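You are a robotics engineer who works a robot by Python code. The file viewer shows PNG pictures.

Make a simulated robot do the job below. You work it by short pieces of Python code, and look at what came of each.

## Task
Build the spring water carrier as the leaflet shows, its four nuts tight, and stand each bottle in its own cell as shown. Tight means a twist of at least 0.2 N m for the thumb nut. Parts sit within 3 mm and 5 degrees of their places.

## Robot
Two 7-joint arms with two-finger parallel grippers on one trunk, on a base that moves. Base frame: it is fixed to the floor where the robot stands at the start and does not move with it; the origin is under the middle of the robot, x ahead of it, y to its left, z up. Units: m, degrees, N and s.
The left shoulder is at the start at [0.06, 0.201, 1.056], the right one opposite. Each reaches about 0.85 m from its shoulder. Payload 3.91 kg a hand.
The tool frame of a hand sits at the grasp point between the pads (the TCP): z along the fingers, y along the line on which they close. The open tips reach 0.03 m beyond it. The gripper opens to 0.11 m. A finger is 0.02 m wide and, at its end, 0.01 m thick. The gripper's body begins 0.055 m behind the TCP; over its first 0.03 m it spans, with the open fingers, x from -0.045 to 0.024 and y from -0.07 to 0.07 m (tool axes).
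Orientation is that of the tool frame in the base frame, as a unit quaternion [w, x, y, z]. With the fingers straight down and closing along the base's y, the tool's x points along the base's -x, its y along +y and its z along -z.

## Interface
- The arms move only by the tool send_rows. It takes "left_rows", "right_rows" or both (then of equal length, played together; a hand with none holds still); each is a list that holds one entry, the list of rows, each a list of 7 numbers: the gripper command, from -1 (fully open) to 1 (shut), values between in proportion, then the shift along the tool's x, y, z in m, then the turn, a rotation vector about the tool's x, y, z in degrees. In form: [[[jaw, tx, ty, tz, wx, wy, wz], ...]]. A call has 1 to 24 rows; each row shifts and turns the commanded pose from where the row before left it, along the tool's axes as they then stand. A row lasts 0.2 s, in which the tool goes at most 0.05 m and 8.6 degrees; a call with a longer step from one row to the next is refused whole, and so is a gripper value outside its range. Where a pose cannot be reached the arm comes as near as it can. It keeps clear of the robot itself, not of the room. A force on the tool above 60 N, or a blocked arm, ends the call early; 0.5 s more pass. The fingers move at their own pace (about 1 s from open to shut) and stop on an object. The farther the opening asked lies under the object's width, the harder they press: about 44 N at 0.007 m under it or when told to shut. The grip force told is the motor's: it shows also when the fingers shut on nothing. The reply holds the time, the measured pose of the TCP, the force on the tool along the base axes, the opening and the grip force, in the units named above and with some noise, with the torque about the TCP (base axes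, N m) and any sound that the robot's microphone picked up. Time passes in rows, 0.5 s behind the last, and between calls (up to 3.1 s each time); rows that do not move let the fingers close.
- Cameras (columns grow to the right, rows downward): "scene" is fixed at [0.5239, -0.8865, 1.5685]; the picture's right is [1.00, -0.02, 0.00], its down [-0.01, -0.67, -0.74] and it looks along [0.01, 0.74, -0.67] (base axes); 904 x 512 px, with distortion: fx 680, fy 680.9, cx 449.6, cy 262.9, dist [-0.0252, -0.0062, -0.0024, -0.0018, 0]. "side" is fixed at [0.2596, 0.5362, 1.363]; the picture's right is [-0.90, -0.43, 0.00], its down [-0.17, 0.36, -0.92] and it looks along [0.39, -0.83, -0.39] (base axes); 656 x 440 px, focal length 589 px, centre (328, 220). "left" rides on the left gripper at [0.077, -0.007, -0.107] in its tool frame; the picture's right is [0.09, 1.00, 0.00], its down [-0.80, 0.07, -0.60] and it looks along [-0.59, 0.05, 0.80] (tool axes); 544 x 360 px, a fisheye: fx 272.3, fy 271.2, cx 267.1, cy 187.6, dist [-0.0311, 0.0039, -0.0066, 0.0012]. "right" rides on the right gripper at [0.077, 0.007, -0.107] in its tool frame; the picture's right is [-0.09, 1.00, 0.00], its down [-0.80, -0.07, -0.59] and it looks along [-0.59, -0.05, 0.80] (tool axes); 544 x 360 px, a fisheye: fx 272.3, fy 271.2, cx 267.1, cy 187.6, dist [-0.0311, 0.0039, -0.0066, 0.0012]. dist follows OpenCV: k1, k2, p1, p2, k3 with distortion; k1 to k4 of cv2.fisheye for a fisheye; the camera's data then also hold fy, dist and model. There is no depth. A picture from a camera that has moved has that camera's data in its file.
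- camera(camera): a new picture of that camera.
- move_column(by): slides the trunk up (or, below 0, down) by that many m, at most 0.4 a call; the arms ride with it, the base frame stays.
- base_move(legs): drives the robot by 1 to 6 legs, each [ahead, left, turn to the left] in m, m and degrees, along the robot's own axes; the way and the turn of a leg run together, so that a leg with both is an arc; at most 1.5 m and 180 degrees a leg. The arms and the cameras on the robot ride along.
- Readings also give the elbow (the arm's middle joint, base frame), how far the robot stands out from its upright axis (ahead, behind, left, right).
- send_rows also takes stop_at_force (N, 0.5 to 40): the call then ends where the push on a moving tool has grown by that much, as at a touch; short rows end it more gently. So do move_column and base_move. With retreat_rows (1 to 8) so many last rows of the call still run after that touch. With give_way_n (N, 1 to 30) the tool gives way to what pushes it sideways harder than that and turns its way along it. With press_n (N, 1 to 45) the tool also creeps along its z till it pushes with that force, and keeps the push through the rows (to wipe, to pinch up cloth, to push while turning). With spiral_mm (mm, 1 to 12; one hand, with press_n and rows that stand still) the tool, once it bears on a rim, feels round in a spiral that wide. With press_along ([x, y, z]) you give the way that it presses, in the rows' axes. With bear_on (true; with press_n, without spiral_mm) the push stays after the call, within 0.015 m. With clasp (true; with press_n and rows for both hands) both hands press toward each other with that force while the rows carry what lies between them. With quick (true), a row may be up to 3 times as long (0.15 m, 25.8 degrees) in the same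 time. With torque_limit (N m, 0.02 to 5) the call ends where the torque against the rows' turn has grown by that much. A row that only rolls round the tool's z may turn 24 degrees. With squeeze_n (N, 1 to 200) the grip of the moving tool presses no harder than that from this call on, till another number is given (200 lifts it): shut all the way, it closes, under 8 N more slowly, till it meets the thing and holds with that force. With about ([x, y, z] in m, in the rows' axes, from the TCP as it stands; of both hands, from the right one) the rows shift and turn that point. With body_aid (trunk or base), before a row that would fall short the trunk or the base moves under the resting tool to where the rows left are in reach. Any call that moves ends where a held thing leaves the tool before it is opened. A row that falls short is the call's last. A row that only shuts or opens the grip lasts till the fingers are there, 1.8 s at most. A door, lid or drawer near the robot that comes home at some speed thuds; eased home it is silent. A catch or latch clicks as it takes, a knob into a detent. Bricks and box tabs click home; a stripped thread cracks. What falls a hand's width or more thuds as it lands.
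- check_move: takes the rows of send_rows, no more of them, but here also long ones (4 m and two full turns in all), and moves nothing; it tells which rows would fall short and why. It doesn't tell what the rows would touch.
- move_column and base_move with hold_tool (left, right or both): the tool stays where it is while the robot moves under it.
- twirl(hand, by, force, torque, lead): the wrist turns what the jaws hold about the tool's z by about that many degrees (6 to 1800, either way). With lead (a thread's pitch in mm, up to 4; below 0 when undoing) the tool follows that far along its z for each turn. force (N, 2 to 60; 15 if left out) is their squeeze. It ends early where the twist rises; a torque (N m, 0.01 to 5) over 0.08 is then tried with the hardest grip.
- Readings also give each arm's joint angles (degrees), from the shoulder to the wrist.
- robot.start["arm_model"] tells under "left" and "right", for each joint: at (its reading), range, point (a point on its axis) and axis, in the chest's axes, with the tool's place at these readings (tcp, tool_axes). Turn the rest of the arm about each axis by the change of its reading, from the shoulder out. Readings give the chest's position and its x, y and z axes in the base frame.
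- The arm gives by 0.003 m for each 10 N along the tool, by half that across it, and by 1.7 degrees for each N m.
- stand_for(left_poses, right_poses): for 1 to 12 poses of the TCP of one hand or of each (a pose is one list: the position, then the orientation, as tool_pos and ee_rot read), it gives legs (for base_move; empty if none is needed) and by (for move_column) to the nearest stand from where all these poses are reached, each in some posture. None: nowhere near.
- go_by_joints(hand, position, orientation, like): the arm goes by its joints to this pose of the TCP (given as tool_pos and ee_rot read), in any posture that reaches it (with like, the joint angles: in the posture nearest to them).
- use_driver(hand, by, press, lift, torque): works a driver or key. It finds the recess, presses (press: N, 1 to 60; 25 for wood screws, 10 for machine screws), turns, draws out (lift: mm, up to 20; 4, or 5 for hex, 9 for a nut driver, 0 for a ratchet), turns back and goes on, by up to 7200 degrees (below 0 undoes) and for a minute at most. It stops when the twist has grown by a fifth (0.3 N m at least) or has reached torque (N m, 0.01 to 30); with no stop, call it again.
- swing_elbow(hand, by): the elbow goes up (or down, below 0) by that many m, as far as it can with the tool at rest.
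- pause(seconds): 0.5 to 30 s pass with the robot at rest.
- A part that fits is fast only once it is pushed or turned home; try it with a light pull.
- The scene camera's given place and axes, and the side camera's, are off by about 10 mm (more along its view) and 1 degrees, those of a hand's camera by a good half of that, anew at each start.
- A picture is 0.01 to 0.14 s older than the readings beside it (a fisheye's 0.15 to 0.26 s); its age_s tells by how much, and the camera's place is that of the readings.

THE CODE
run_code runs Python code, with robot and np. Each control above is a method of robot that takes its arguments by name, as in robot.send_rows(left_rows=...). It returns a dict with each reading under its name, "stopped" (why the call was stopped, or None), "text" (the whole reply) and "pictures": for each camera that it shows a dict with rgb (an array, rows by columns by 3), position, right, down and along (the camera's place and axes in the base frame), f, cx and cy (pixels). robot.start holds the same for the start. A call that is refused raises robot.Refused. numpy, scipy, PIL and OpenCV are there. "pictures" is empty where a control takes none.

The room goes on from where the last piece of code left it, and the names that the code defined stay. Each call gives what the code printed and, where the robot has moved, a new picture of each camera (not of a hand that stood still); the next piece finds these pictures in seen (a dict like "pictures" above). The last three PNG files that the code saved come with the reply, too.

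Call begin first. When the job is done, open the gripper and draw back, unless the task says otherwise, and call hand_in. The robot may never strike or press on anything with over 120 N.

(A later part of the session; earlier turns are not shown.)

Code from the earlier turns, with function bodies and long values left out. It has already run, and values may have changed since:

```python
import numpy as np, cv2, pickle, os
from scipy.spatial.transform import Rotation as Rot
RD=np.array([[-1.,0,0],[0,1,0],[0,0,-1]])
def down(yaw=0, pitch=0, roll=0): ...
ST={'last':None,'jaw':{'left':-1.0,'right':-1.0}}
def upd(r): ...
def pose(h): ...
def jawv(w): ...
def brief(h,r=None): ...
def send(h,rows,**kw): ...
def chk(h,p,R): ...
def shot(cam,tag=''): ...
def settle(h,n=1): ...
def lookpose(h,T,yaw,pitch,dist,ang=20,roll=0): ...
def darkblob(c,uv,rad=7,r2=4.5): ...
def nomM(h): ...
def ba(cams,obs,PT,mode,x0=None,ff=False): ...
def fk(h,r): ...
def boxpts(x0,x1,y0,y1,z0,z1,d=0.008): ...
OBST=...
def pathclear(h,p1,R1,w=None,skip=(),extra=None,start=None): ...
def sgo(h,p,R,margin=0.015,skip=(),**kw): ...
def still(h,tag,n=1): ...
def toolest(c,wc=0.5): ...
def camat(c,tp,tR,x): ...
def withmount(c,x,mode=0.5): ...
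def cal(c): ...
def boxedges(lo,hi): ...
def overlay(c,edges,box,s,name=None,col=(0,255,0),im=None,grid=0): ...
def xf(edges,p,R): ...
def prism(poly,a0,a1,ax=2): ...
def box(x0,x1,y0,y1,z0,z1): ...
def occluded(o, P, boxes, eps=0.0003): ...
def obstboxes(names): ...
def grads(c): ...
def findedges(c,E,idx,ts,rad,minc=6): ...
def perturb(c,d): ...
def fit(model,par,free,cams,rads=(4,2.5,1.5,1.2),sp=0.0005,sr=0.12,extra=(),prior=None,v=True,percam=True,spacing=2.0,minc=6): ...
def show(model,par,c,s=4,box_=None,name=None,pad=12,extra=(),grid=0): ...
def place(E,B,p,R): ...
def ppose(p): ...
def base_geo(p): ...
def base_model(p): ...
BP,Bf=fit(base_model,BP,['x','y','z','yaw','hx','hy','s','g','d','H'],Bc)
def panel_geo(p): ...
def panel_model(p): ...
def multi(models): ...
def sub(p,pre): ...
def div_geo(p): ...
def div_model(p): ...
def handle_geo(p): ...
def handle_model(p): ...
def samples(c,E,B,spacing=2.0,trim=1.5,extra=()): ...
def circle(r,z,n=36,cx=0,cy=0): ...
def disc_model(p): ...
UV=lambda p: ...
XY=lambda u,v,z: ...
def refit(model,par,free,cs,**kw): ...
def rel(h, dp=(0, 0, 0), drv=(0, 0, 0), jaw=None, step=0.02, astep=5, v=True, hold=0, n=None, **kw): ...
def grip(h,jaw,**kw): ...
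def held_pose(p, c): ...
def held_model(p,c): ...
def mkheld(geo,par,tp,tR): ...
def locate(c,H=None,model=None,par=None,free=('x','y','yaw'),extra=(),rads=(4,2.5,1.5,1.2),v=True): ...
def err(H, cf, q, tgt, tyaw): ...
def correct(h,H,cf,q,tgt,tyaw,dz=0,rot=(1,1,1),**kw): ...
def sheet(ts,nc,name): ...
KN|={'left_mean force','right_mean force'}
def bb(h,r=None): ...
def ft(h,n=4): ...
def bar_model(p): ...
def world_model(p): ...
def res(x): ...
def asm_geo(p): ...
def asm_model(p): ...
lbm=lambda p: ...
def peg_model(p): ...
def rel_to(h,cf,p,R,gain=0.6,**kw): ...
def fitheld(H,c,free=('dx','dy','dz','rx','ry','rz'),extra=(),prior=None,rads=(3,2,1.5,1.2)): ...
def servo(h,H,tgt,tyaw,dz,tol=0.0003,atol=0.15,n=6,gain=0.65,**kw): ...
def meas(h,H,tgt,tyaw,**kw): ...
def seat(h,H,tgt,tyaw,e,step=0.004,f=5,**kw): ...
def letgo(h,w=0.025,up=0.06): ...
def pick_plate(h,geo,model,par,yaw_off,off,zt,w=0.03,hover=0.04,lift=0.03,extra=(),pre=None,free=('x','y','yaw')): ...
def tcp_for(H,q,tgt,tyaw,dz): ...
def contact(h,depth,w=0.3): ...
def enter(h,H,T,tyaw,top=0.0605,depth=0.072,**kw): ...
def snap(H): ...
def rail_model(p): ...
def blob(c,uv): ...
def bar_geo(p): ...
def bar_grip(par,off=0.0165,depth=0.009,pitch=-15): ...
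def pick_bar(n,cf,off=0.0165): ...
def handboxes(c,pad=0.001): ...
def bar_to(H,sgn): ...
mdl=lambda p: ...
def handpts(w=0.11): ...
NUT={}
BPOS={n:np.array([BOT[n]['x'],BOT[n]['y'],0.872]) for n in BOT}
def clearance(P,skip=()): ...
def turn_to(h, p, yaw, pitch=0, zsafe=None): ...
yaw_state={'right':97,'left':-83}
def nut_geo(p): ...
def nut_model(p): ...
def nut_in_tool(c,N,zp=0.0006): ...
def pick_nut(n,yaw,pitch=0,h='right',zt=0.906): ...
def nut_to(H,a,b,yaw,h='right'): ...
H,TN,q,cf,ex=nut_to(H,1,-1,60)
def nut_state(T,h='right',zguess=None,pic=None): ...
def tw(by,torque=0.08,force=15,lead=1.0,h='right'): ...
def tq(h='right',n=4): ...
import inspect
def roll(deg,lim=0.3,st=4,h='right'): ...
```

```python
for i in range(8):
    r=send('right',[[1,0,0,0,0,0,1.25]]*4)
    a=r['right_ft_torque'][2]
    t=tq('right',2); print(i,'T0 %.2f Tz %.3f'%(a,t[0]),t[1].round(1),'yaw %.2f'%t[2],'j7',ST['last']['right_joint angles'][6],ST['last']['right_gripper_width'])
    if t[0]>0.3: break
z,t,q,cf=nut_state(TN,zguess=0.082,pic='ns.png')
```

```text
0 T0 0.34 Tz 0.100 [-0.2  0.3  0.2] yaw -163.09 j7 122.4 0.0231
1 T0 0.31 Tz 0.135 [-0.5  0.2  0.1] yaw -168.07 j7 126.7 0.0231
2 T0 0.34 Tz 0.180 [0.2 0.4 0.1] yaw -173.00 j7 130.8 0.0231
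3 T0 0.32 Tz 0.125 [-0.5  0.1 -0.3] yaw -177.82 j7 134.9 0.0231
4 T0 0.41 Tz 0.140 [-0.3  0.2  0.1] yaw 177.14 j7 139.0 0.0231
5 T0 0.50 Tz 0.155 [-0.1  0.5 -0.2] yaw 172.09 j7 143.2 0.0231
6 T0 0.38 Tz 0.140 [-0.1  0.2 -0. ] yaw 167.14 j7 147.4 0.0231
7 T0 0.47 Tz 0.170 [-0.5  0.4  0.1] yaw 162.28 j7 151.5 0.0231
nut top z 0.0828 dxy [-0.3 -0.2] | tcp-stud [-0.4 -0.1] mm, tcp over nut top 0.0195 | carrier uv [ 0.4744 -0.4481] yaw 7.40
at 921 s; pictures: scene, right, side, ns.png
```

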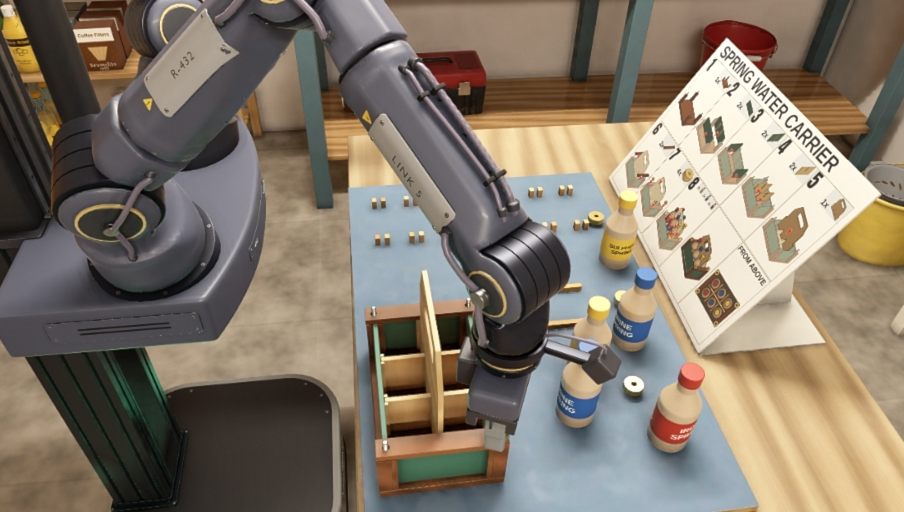

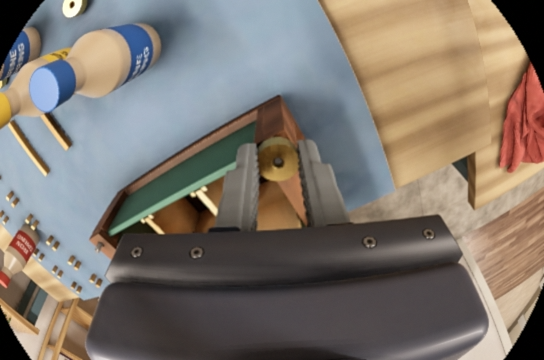

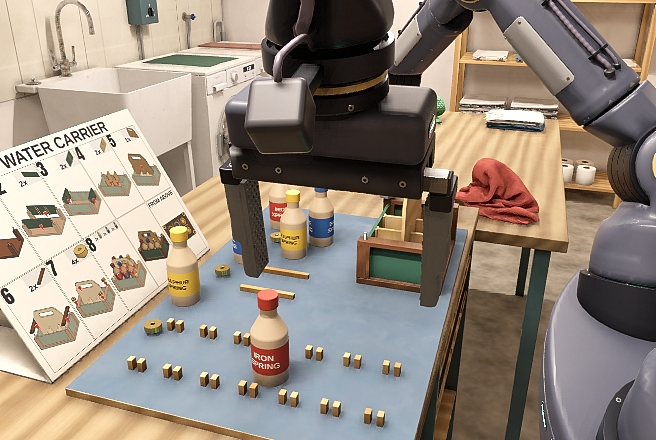

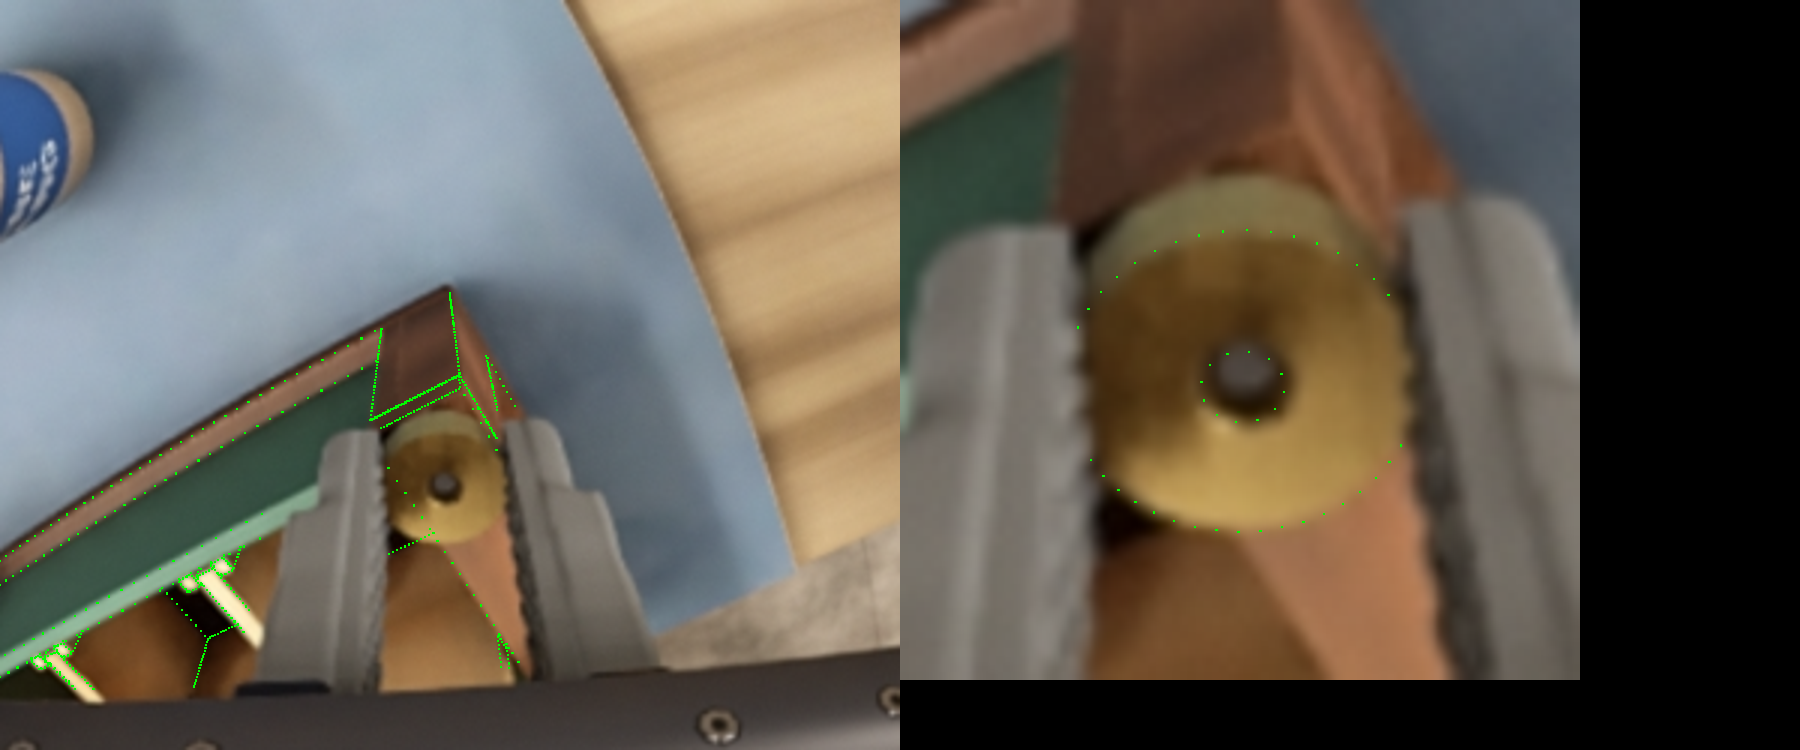

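```python
BP.update({k:q[k] for k in ('x','y','yaw')})
grip('right',jawv(0.036))
r=rel('right',(0,0,0.02),step=0.005,stop_at_force=5,hold=1); print(r['stopped'])
r=rel('right',(0,0,0.11),step=0.02)
yaw_state['right']=-198
print(list(OBST.keys()) if isinstance(OBST,dict) else [o[0] if isinstance(o[0],str) else o for o in OBST][:5])
print(NUT, BPOS)
H,c,N=pick_nut('n2',97)
```

```text
right uvz=[ 0.5351 -0.5461  0.9861] ypr=[161.8,0.0,-0.2] Fuvz=[-0.1, 0.3, -0.3] T=[-0.03, 0.02, 0.0] w=0.036 gf=0.1
right uvz=[ 0.5353 -0.5474  1.0068] ypr=[161.8,0.0,-0.2] Fuvz=[0.1, 0.3, -0.4] T=[0.03, -0.01, 0.01] w=0.036 gf=0.0
None
right uvz=[ 0.5353 -0.546   1.1187] ypr=[161.8,0.0,-0.2] Fuvz=[0.5, -0.2, -0.1] T=[-0.0, -0.01, 0.01] w=0.036 gf=0.0
['mat', 'base', 'bars', 'st-1-1', 'st-11', 'st1-1', 'st11', 'peg0-1', 'peg01', 'peg1-1', 'peg11', 'peg2-1', 'peg21', 'peg3-1', 'peg31', 'peg4-1', 'peg41', 'peg5-1', 'peg51', 'peg6-1', 'peg61', 'h0', 'h1', 'h2', 'h3', 'h4', 'h5', 'h6']
{'n1': {'x': np.float64(0.6474656582361367), 'y': np.float64(-0.3836091027276513), 'z': np.float64(0.8859868560870188), 'yaw': 0, 'r': np.float64(0.012785642718147089)}, 'n2': {'x': np.float64(0.8032150145013336), 'y': np.float64(-0.19947197943104414), 'z': np.float64(0.8870484917938515), 'yaw': 0, 'r': np.float64(0.012705053383736443)}, 'n3': {'x': np.float64(0.7843630642583532), 'y': np.float64(-0.35789638402475904), 'z': np.float64(0.8879400798534062), 'yaw': 0, 'r': np.float64(0.012731327216057338)}, 'n4': {'x': np.float64(0.7969681381108104), 'y': np.float64(-0.013041013469424654), 'z': np.float64(0.8903575963382154), 'yaw': 0, 'r': np.float64(0.012910593994578556)}} {'red1': array([0.5883, 0.004 , 0.872 ]), 'yel2': array([ 0.8092, -0.1049,  0.872 ]), 'blue1': array([ 0.7982, -0.2692,  0.872 ]), 'yel1': array([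 0.7284, -0.3221,  0.872 ]), 'blue2': array([ 0.7051, -0.3903,  0.872 ]), 'red2': array([ 0.8113, -0.4267,  0.872 ])}
NO REACH [ 0.803 -0.199  1.1  ] right hand would fall short: row 8 (row 8: joint 4 at its end (1 is at the shoulder); short by 0.008 m and 6.0 degrees; no clear posture reaches the last pose from here; it does with the base 0.1 m ahead and 0.0 to the left; it does with the tool turned by [2.0, -15.0, 0.0] degrees about the base axes; with body_aid the robot looks for a place from which the rows are in reach)
Traceback (most recent call last):
  File "code90", line 9, in <module>
    H,c,N=pick_nut('n2',97)
          ~~~~~~~~^^^^^^^^^
  File "code78", line 22, in pick_nut
    p0,R0=pose(h); turn_to(h,[p[0],p[1],1.10],yaw,pitch)
                   ~~~~~~~^^^^^^^^^^^^^^^^^^^^^^^^^^^^^^
  File "code78", line 10, in turn_to
    assert sgo(h,pi,down(y0+(yaw-y0)*i/n,pitch),fine=(i==n),v=(i==n))
           ~~~^^^^^^^^^^^^^^^^^^^^^^^^^^^^^^^^^^^^^^^^^^^^^^^^^^^^^^^
AssertionError
at 931 s; pictures: scene, right, side
```

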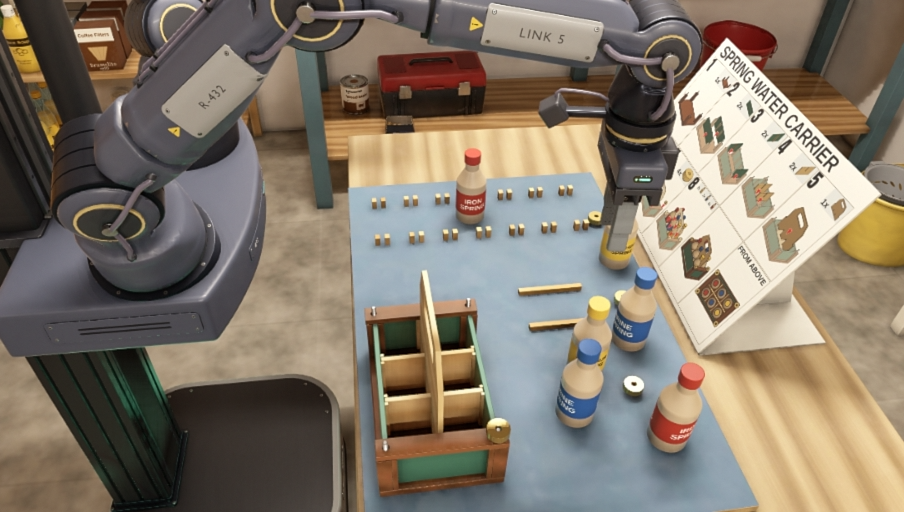

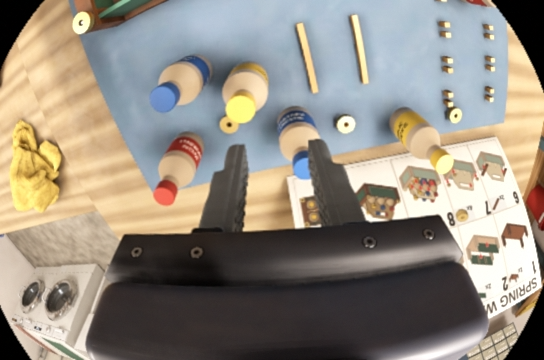

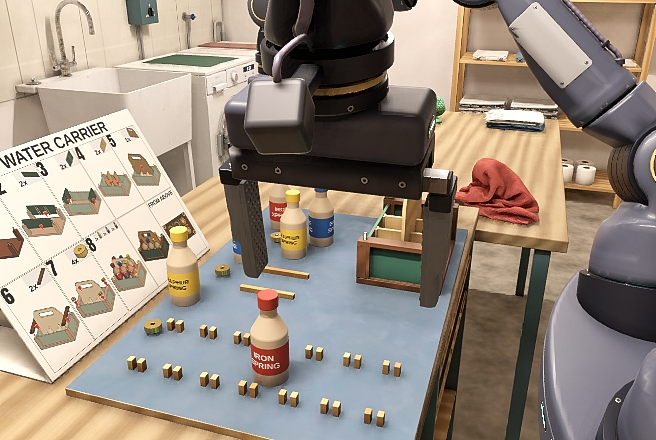

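```python
print(bb('right'), ST['last']['right_joint angles'])
print(clearance(np.array([XY(0.88,-0.2,0.92)])), clearance(np.array([XY(0.83,-0.1,1.0)])))
yaw_state['right']=Rot.from_matrix(pose('right')[1]@RD.T).as_euler('ZYX',degrees=True)[0]
def pick_nut(n,yaw,pitch=0,h='right',zt=0.906,zup=1.10):
    N=dict(x=NUT[n]['x'],y=NUT[n]['y'],z=0.886,yaw=0,r=0.01275,hr=0.003); R=down(yaw,pitch)
    p=np.array([N['x'],N['y'],0.886])-R[:,2]*(zt-0.886)
    if zup: turn_to(h,[p[0],p[1],zup],yaw,pitch)
    assert sgo(h,p+[0,0,0.035],R,margin=0.005,jaw=jawv(0.038),step=0.02,skip=('mat',))
    c=cal(still(h,'nut')); N,t=nut_in_tool(c,N); print('   nut in tool',t)
    r=rel_to(h,c,ppose(N)[0]*[1,1,0]+[0,0,0.886]-R[:,2]*(zt-0.886),R,step=0.006,stop_at_force=3,hold=2); assert not r['stopped']
    for i in range(4):
        c=cal(still(h,'nut')); N['z']=0.886; N,t=nut_in_tool(c,N); print('   nut in tool',t)
        if abs(t[0])<0.0004 and abs(t[1])<0.001: break
        if i<3: rel(h,UV(c['eR']@[t[0]*0.7,t[1]*0.7,0]),hold=2,v=False)
    grip(h,1.0,squeeze_n=20)
    r=rel(h,(0,0,0.03),step=0.006,stop_at_force=8,hold=2); assert not r['stopped']
    c=cal(still(h,'nut')); P=c['ep']+c['eR']@(t*[1,0,1]); N.update(x=P[0],y=P[1],z=P[2]); N,t=nut_in_tool(c,N); print('   held',t)
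    Hn={'_geo':nut_geo,'r':N['r'],'hr':N['hr'],'_t':t,'_R':RD.copy(),'dx':0,'dy':0,'dz':0,'rx':0,'ry':0,'rz':0}
    return Hn,c,N
n=NUT['n2']
for yaw in (67,77,87,97,107):
    print(yaw,[ (z,np.round(pathclear('right',[n['x'],n['y'],z],down(yaw),w=0.038,skip=('mat',),start=([n['x'],n['y'],1.05],down(yaw)))[0],4)) for z in (0.906,)], pathclear('right',[n['x'],n['y'],0.906],down(yaw),w=0.038,skip=('mat',),start=([n['x'],n['y'],1.05],down(yaw)))[1:])
print(chk('right',[n['x'],n['y'],1.05],down(97)))
```

```text
right uvz=[ 0.6935 -0.3795  1.1056] ypr=[-1.4,0.1,0.0] Fuvz=[-0.1, 0.9, 0.2] T=[-0.02, 0.0, 0.0] w=0.036 gf=0.0 [-5.9, 47.4, -19.2, 50.6, -5.9, 80.9, 2.1]
(0.0032, 'leaflet') (0.0874, 'leaflet')
67 [(0.906, np.float64(0.016))] ('blue1',)
77 [(0.906, np.float64(0.016))] ('blue1',)
87 [(0.906, np.float64(0.016))] ('blue1',)
97 [(0.906, np.float64(0.016))] ('blue1',)
107 [(0.906, np.float64(0.016))] ('blue1',)
every row is in reach
at 931 s; pictures: scene, side
```

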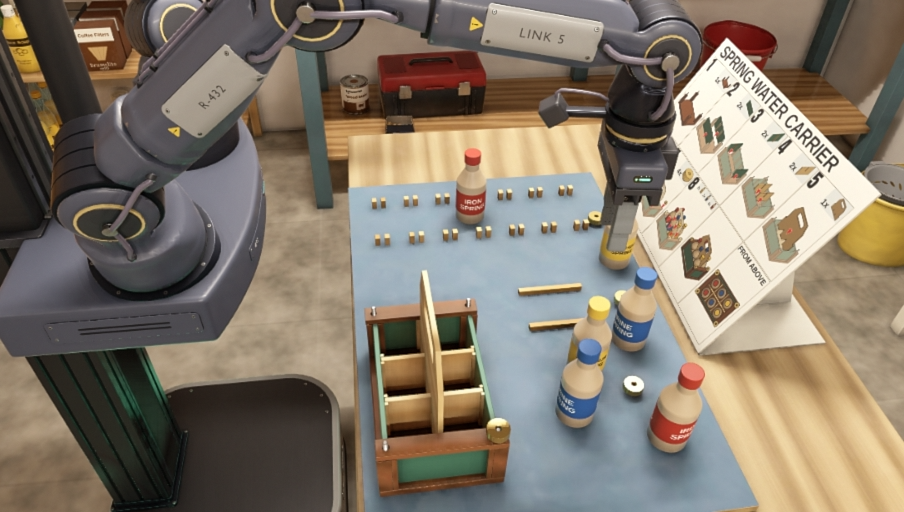

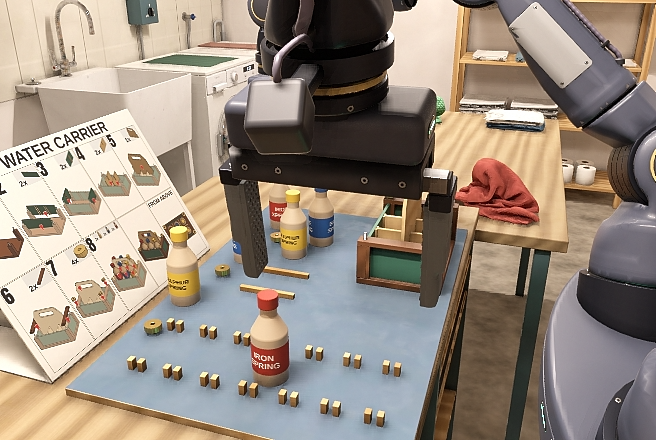

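```python
turn_to('right',XY(0.70,-0.30,1.08),97)
H,c,N=pick_nut('n2',97,zup=1.05)
```

```text
right p=[ 0.7319 -0.212   1.0803] ypr=[96.9,-0.1,0.1] F=[0.4, 0.1, -0.8] T=[0.02, 0.01, 0.01] w=0.036 gf=0.0
right p=[ 0.8041 -0.2011  1.051 ] ypr=[96.8,-0.2,0.0] F=[0.2, 0.1, 0.4] T=[0.0, 0.02, -0.02] w=0.036 gf=0.0
right p=[ 0.8033 -0.1972  0.9421] ypr=[97.2,0.2,-0.2] F=[0.8, -0.5, -0.7] T=[0.02, -0.01, 0.0] w=0.0382 gf=0.0
   nut in tool [ 0.0024 -0.0004  0.0559]
   move [  0.5  -2.2 -36.3] [-0.17  0.14 -0.25]
right uvz=[ 0.7728 -0.2973  0.9047] ypr=[96.8,0.2,-0.2] Fuvz=[-0.1, -0.0, -0.2] T=[-0.01, -0.01, 0.01] w=0.0382 gf=0.1
   nut in tool [-0.0001 -0.0002  0.0185]
right uvz=[ 0.7732 -0.2972  0.9048] ypr=[96.8,0.1,-0.1] Fuvz=[0.1, 0.1, 0.0] T=[0.01, 0.03, -0.02] w=0.0245 gf=17.9
right uvz=[ 0.7721 -0.2975  0.9351] ypr=[96.8,0.1,-0.1] Fuvz=[-0.7, -0.2, -0.4] T=[-0.02, 0.0, -0.02] w=0.0245 gf=17.5
   held [-0.0003  0.0004  0.0185]
at 945 s; pictures: scene, right, side
```

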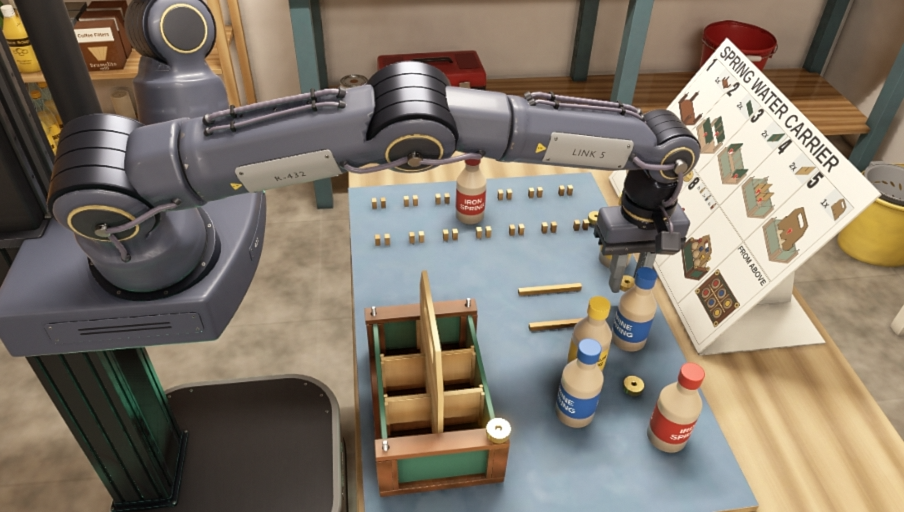

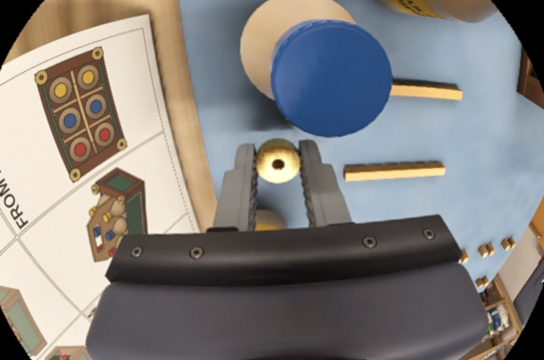

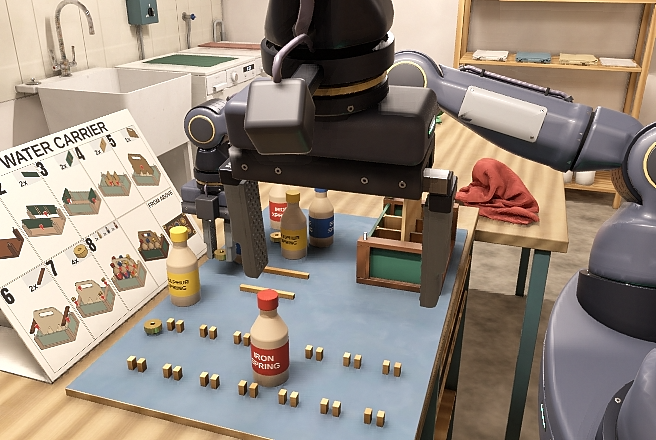

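```python
p,R=pose('right')
r=rel('right',(0,0,1.05-p[2]),step=0.02)
assert sgo('right',XY(0.68,-0.29,1.09),down(97))
H,TN2,q,cf,ex=nut_to(H,1,1,-45)
sheet([show(asm_model,q,cf,3,(100,0,450,250))],1,'ns.png')
```

```text
right uvz=[ 0.7735 -0.2983  1.0485] ypr=[96.8,0.1,-0.1] Fuvz=[-0.5, 0.1, -0.4] T=[0.01, -0.0, -0.01] w=0.0245 gf=17.3
right p=[ 0.7077 -0.2051  1.0904] ypr=[97.2,-0.0,0.0] F=[0.2, 0.0, -0.9] T=[0.01, 0.02, 0.01] w=0.0245 gf=17.2
right p=[ 0.5722 -0.2822  1.1101] ypr=[-44.6,-0.3,-0.1] F=[0.7, 0.6, -0.7] T=[-0.03, 0.05, 0.02] w=0.0245 gf=17.1
right p=[ 0.5726 -0.282   1.0271] ypr=[-45.1,-0.0,0.1] F=[0.8, -0.9, 0.4] T=[0.02, 0.01, 0.04] w=0.0245 gf=17.0
   held [-0.0001  0.0004  0.0185]
err mm [-1.13  0.82 31.75] deg [ 0.14 -0.04 -0.25]
err mm [-0.14  0.39  3.78] deg [ 0.2  -0.04 -0.23]
err mm [-0.11  0.7   3.18] deg [ 0.23 -0.05 -0.26]
err mm [-0.25 -0.02  3.39] deg [ 0.23 -0.05 -0.26]
at 962 s; pictures: scene, right, side, ns.png
```

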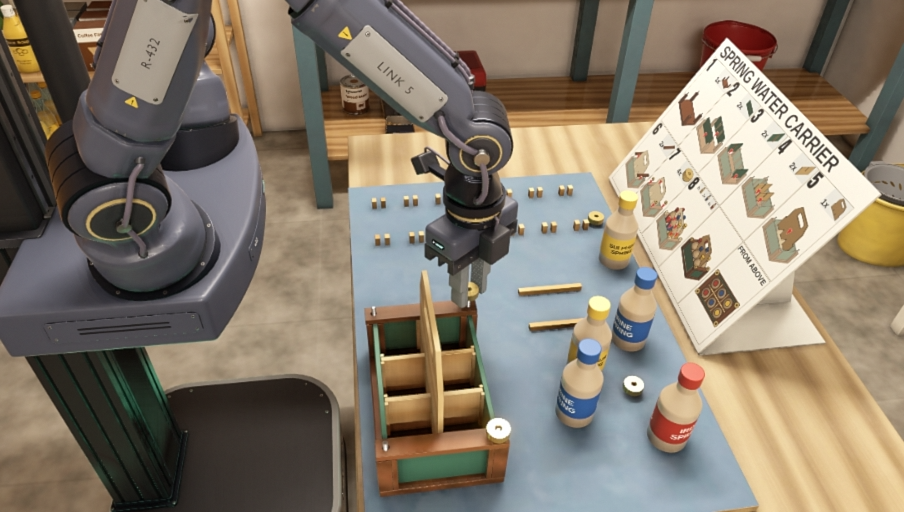

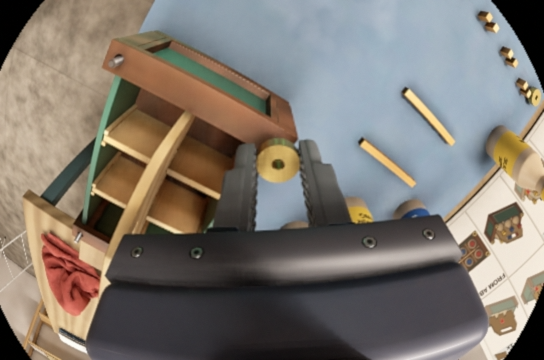

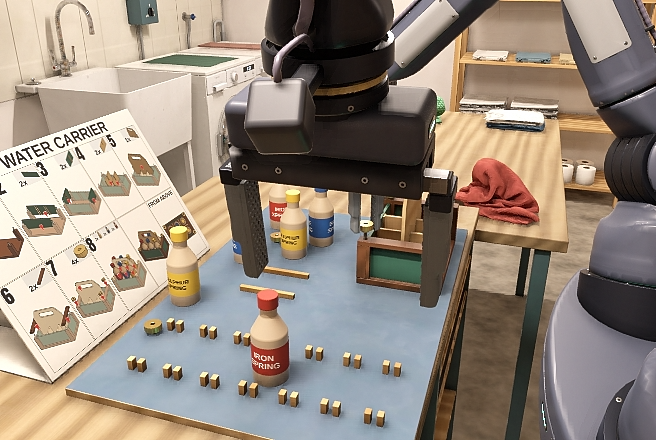

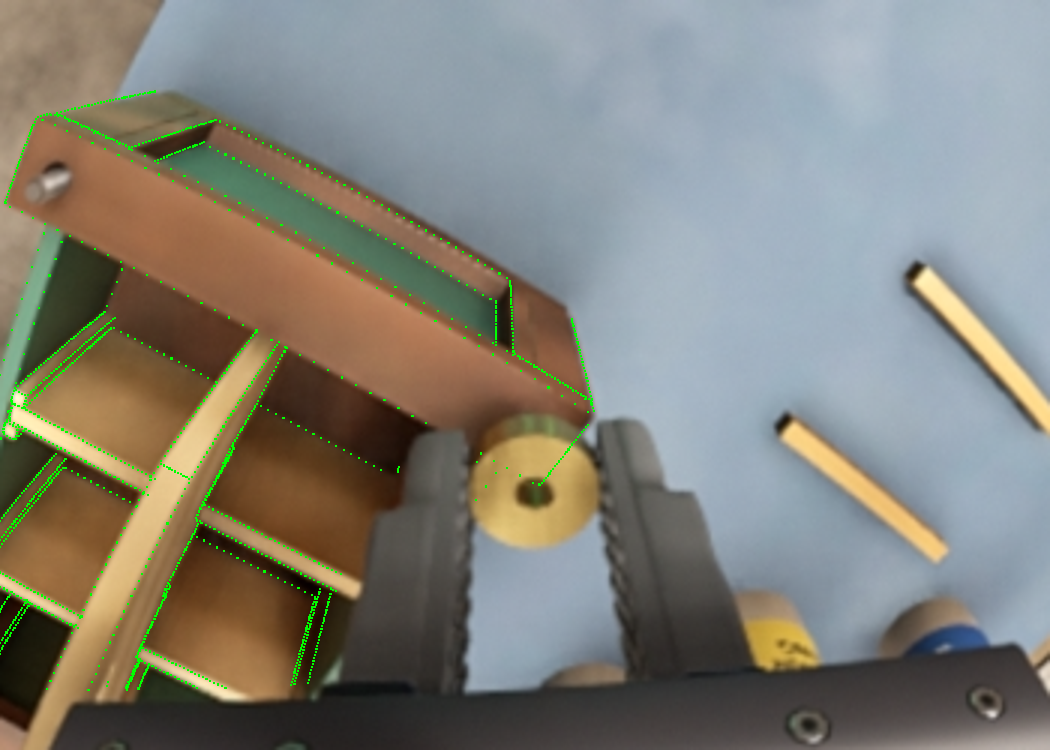

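```python
BP.update({k:q[k] for k in ('x','y','yaw')})
z0=pose('right')[0][2]
r=rel('right',(0,0,-0.011),step=0.001,stop_at_force=3,hold=2); print(r['stopped'],pose('right')[0][2]-z0)
print(tq())
z,t,q,cf=nut_state(TN2,zguess=0.0935+0.0034+pose('right')[0][2]-z0,pic='ns.png')
```

```text
right uvz=[ 0.5342 -0.3503  0.9884] ypr=[-45.1,-0.1,-0.0] Fuvz=[-0.5, -0.7, -0.8] T=[-0.0, -0.03, 0.02] w=0.0238 gf=20.9 STOP:stopped in row 12 (right hand): the force on the tool changed by as much as was asked; the commanded pose now 
stopped in row 12 (right hand): the force on the tool changed by as much as was asked; the commanded pose now lies on the row's line, as far along as the tool got -0.010500000000000065
(np.float64(0.0125), array([-0.0408, -0.9269, -0.975 ]), np.float64(-45.13405871469768))
nut top z 0.0876 dxy [-0.  -0.2] | tcp-stud [-0.2 -0.7] mm, tcp over nut top 0.0174 | carrier uv [ 0.4748 -0.4482] yaw 7.43
at 968 s; pictures: scene, right, side, ns.png
```

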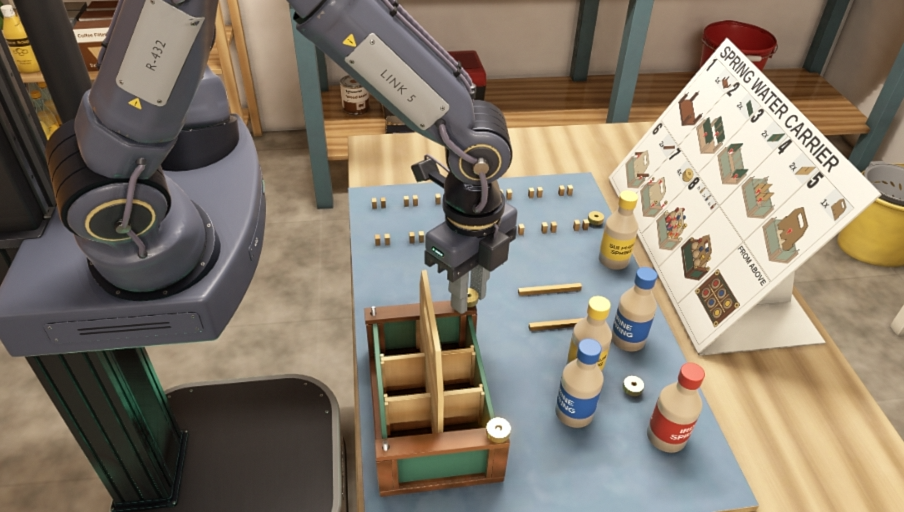

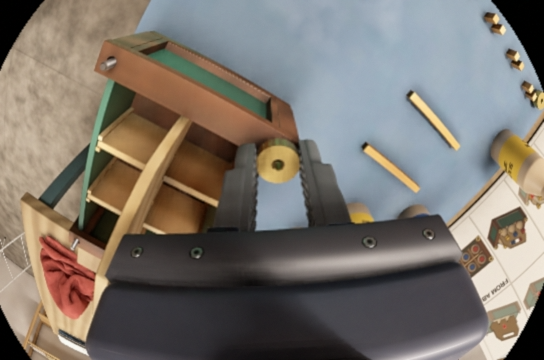

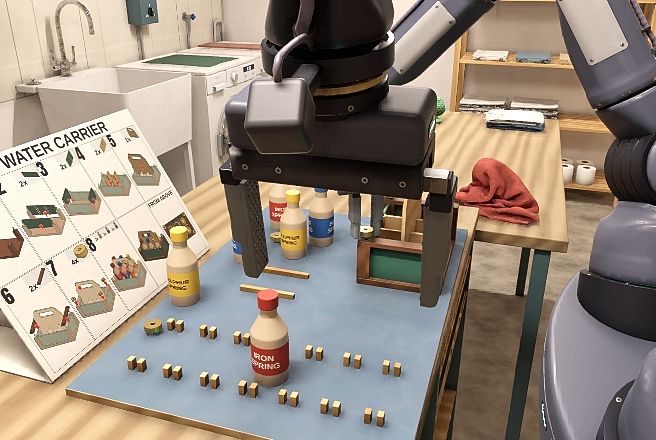

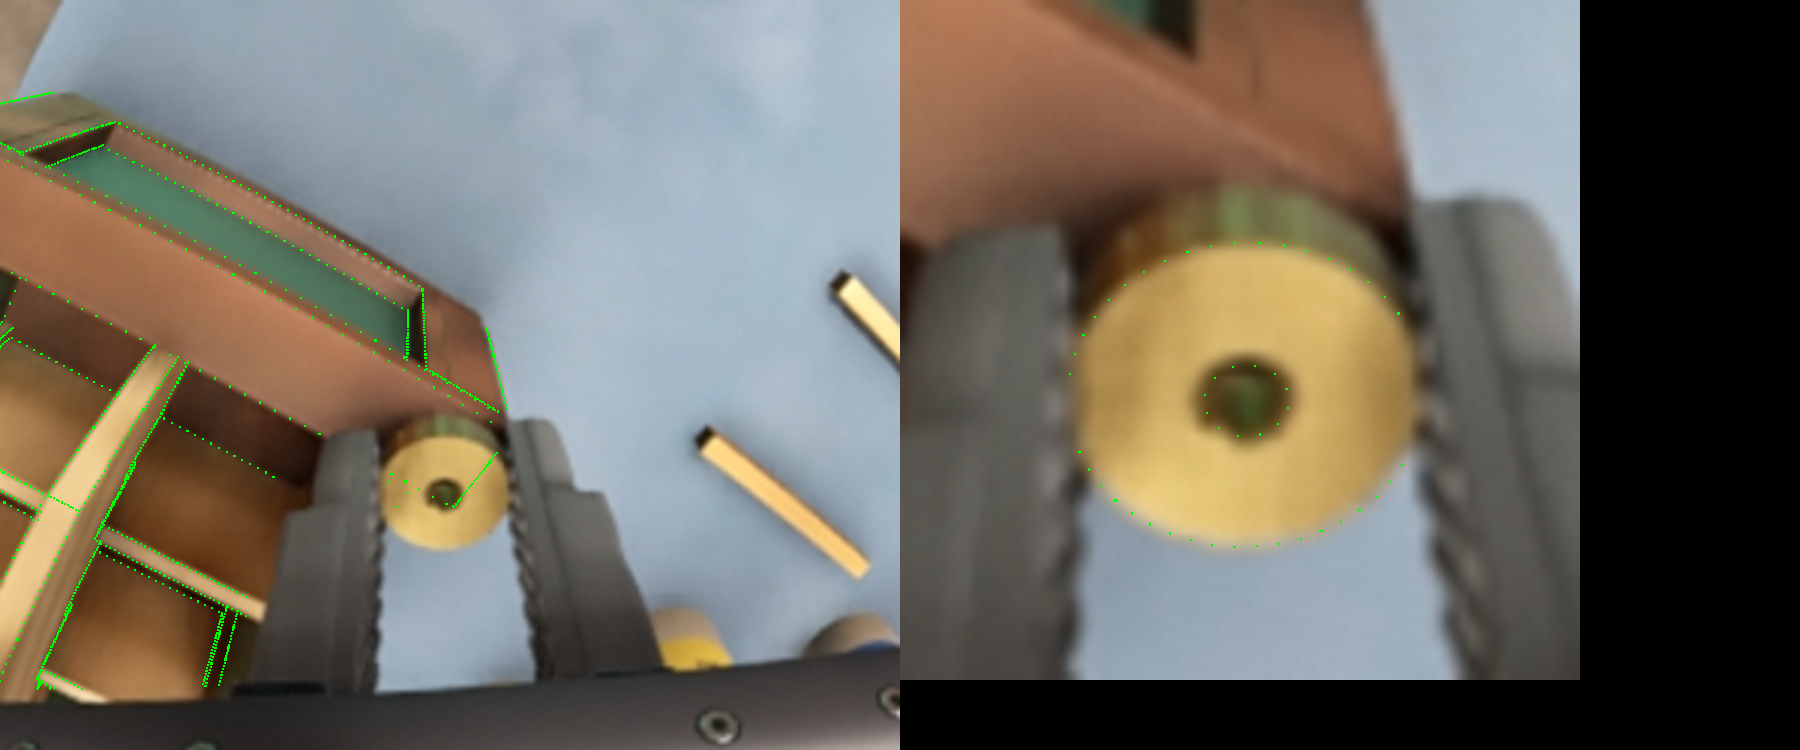

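```python
r=tw(720); print(r['text'][:300] if r['stopped'] else '')
z,t,q,cf=nut_state(TN2,zguess=0.085)
print([ (k,r[k]) for k in r if k not in KN])
```

```text
right uvz=[ 0.5351 -0.3498  0.9879] ypr=[-46.3,-0.1,-0.2] Fuvz=[0.2, -0.2, -0.5] T=[-0.01, 0.01, 0.0] w=0.0386 gf=0.1 |fingers rolled:720.0 |strokes:6 [-18.2, 34.7, -31.3, 103.1, -3.7, 43.6, 47.9] t 1015.9

nut top z 0.0854 dxy [-0.1 -0.3] | tcp-stud [-0.4 -0.7] mm, tcp over nut top 0.0182 | carrier uv [ 0.4752 -0.4479] yaw 7.45
[('fingers rolled', 720.0), ('strokes', 6)]
at 1016 s; pictures: scene, right, side
```

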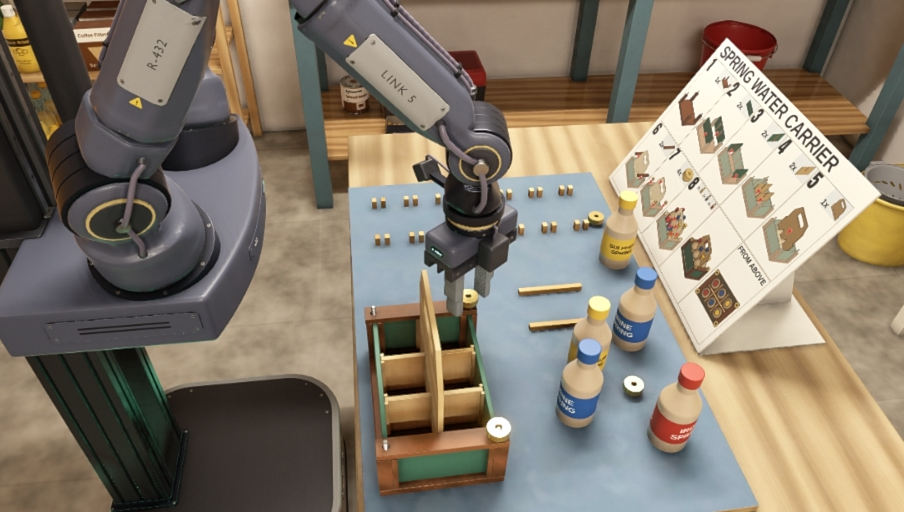

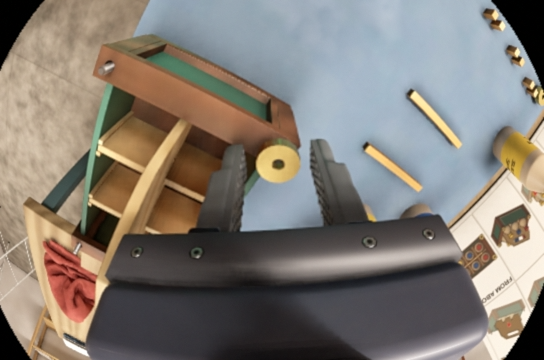

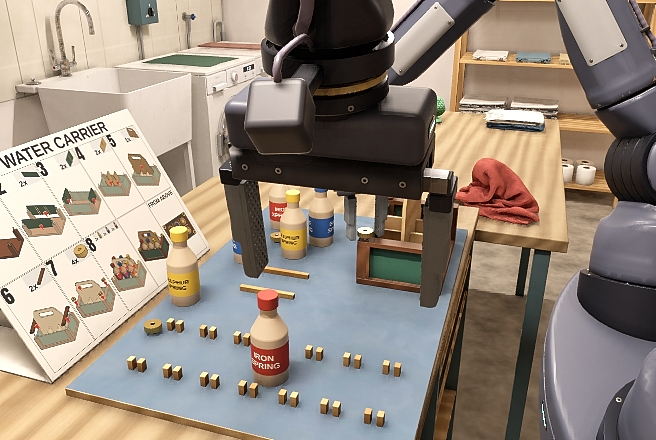

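```python
r=tw(1200); print([ (k,r[k]) for k in r if k not in KN], r['stopped'])
z,t,q,cf=nut_state(TN2,zguess=0.083)
```

```text
right uvz=[ 0.5339 -0.3493  0.9878] ypr=[-127.4,0.2,-0.4] Fuvz=[0.0, -0.5, -0.5] T=[0.01, -0.03, 0.01] w=0.0375 gf=0.0 STOP:the twist at the wrist rose to the torque asked for |fingers rolled:681.0 |strokes:6 [-32.0, 42.4, -52.3, 103.1, 17.7, 45.4, 111.6] t 1065.0
[('fingers rolled', 681.0), ('strokes', 6)] the twist at the wrist rose to the torque asked for
nut top z 0.0857 dxy [-0.3 -0.1] | tcp-stud [-2.1 -1. ] mm, tcp over nut top 0.0178 | carrier uv [ 0.4772 -0.4467] yaw 7.88
at 1066 s; pictures: scene, right, side
```

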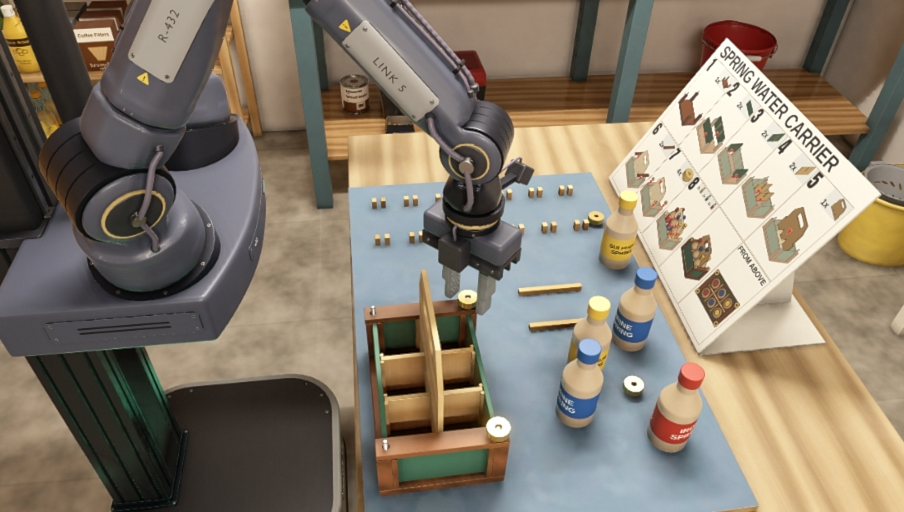

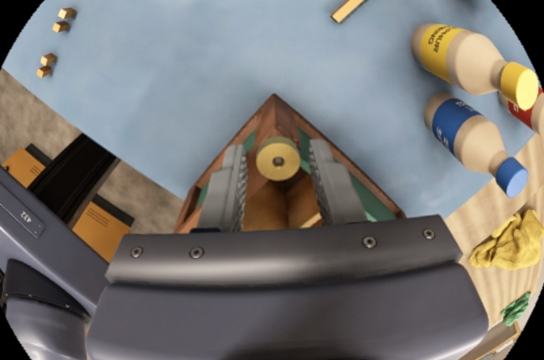

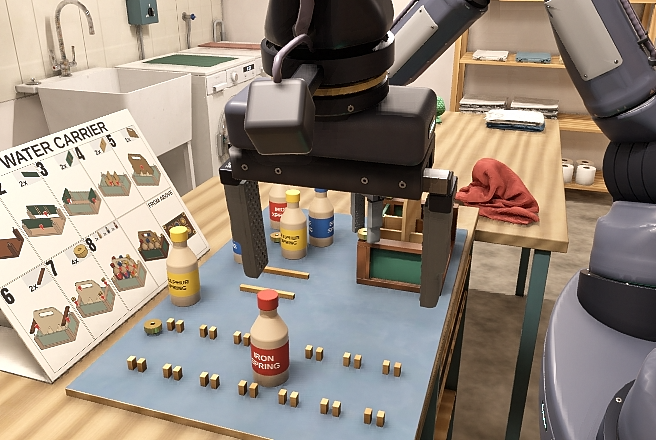

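```python
def cyaw(h='right'): return Rot.from_matrix(pose(h)[1]@RD.T).as_euler('ZYX',degrees=True)[0]
def spin_open(dyaw,h='right'):
    # roll the open hand in place; dyaw = change of yaw (deg)
    n=int(np.ceil(abs(dyaw)/6)); j=ST['jaw'][h]
    while n>0:
        m=min(n,22); d=dyaw*m/n
        r=send(h,[[j,0,0,0,0,0,-d/m]]*m+[[j,0,0,0,0,0,0]]*1); assert not r['stopped'],r['stopped']
        dyaw-=d; n-=m
    yaw_state[h]=cyaw(h); print(bb(h),ST['last'][h+'_joint angles'])
def centre(T,zg=0.0825,zt=0.019,h='right'):
    for i in range(4):
        z,t,q,cf=nut_state(T,zguess=zg); BP.update({k:q[k] for k in ('x','y','yaw')})
        e=np.array([T[0]-t[0],T[1]-t[1],zg+zt-t[2]])
        if np.hypot(e[0],e[1])<0.0006 and abs(e[2])<0.0008: break
        if i<3: rel(h,UV(ppose(q)[1]@e*0.75),hold=2,v=False,stop_at_force=4)
    return q
def tighten(target=0.42,maxdeg=170,h='right'):
    grip(h,1.0,squeeze_n=200); tot=0; hist=[]
    while tot<maxdeg and ST['last'][h+'_joint angles'][6]<160:
        d=10 if (not hist or max(hist[-2:])<0.22) else 5
        r=send(h,[[1,0,0,0.001*d/4/360,0,0,d/4]]*4,torque_limit=0.8); tot+=d
        hist.append(r[h+'_ft_torque'][2])
        if r['stopped']: print(r['stopped']); break
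        if len(hist)>=3 and np.mean(hist[-3:])>=target: break
    print('turned',tot,'T',hist); print(tq(h,2),ST['last'][h+'_joint angles']); yaw_state[h]=cyaw(h)
    return hist
spin_open(110)
q=centre(TN2)
```

```text
right uvz=[ 0.5338 -0.3496  0.9881] ypr=[-17.4,-0.3,-0.1] Fuvz=[0.2, 0.6, -0.1] T=[-0.02, 0.0, 0.01] w=0.0375 gf=0.1 [-13.2, 33.1, -24.4, 103.1, -9.5, 44.3, 23.8]
nut top z 0.0823 dxy [-0.1 -0.6] | tcp-stud [-1.2 -1. ] mm, tcp over nut top 0.0213 | carrier uv [ 0.4752 -0.4476] yaw 7.54
nut top z 0.0826 dxy [-0.1 -0.6] | tcp-stud [0. 0.] mm, tcp over nut top 0.0195 | carrier uv [ 0.4748 -0.4471] yaw 7.53
at 1072 s; pictures: scene, right, side
```

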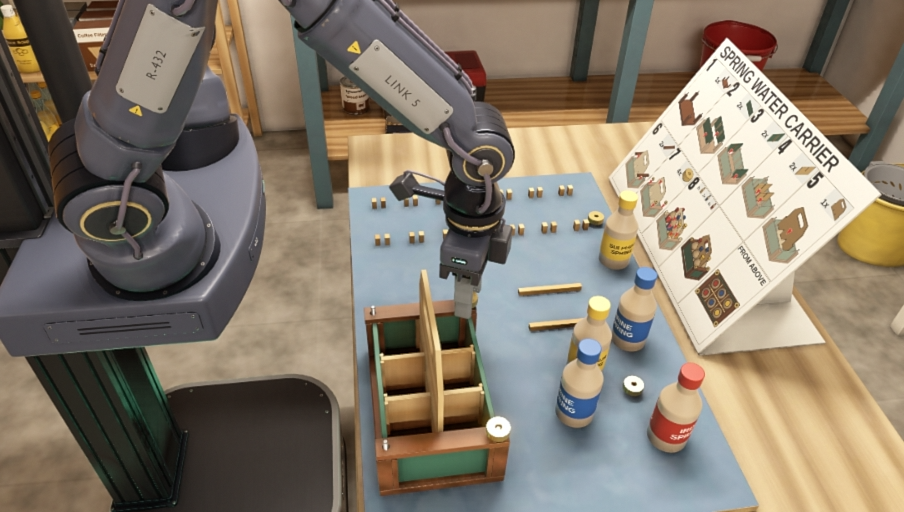

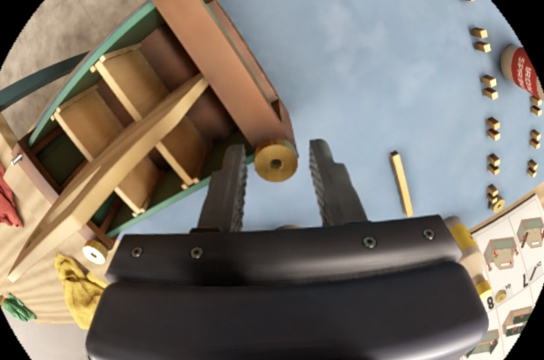

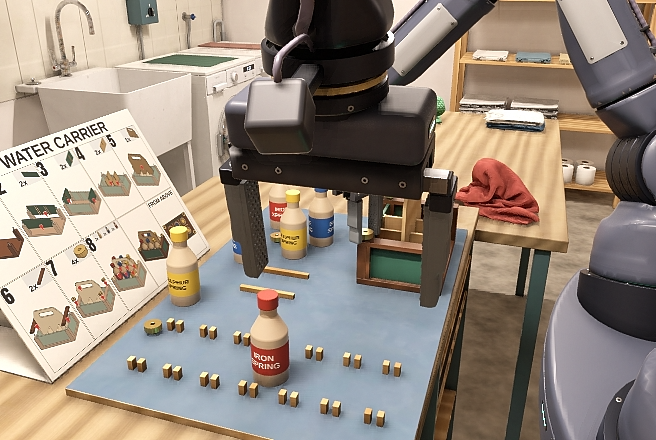

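```python
h2=tighten()
z,t,q,cf=nut_state(TN2,zguess=0.0825)
```

```text
right uvz=[ 0.5346 -0.3498  0.9857] ypr=[-17.4,-0.5,-0.1] Fuvz=[-0.1, -0.3, 0.2] T=[-0.04, 0.02, 0.01] w=0.0246 gf=43.8
turned 170 T [0.08, 0.11, 0.12, 0.18, 0.14, 0.18, 0.23, 0.21, 0.25, 0.23, 0.22, 0.17, 0.1, 0.14, 0.27, 0.23, 0.26, 0.31, 0.31, 0.31, 0.25, 0.35, 0.31, 0.41, 0.38]
(np.float64(0.155), array([-0.3736, -2.1404,  0.075 ]), np.float64(172.6618366144948)) [-38.8, 51.2, -65.7, 102.8, 34.5, 50.2, 158.4]
nut top z 0.0830 dxy [-0.2 -0.5] | tcp-stud [ 0.7 -1. ] mm, tcp over nut top 0.0189 | carrier uv [ 0.4742 -0.4462] yaw 7.44
at 1100 s; pictures: scene, right, side
```

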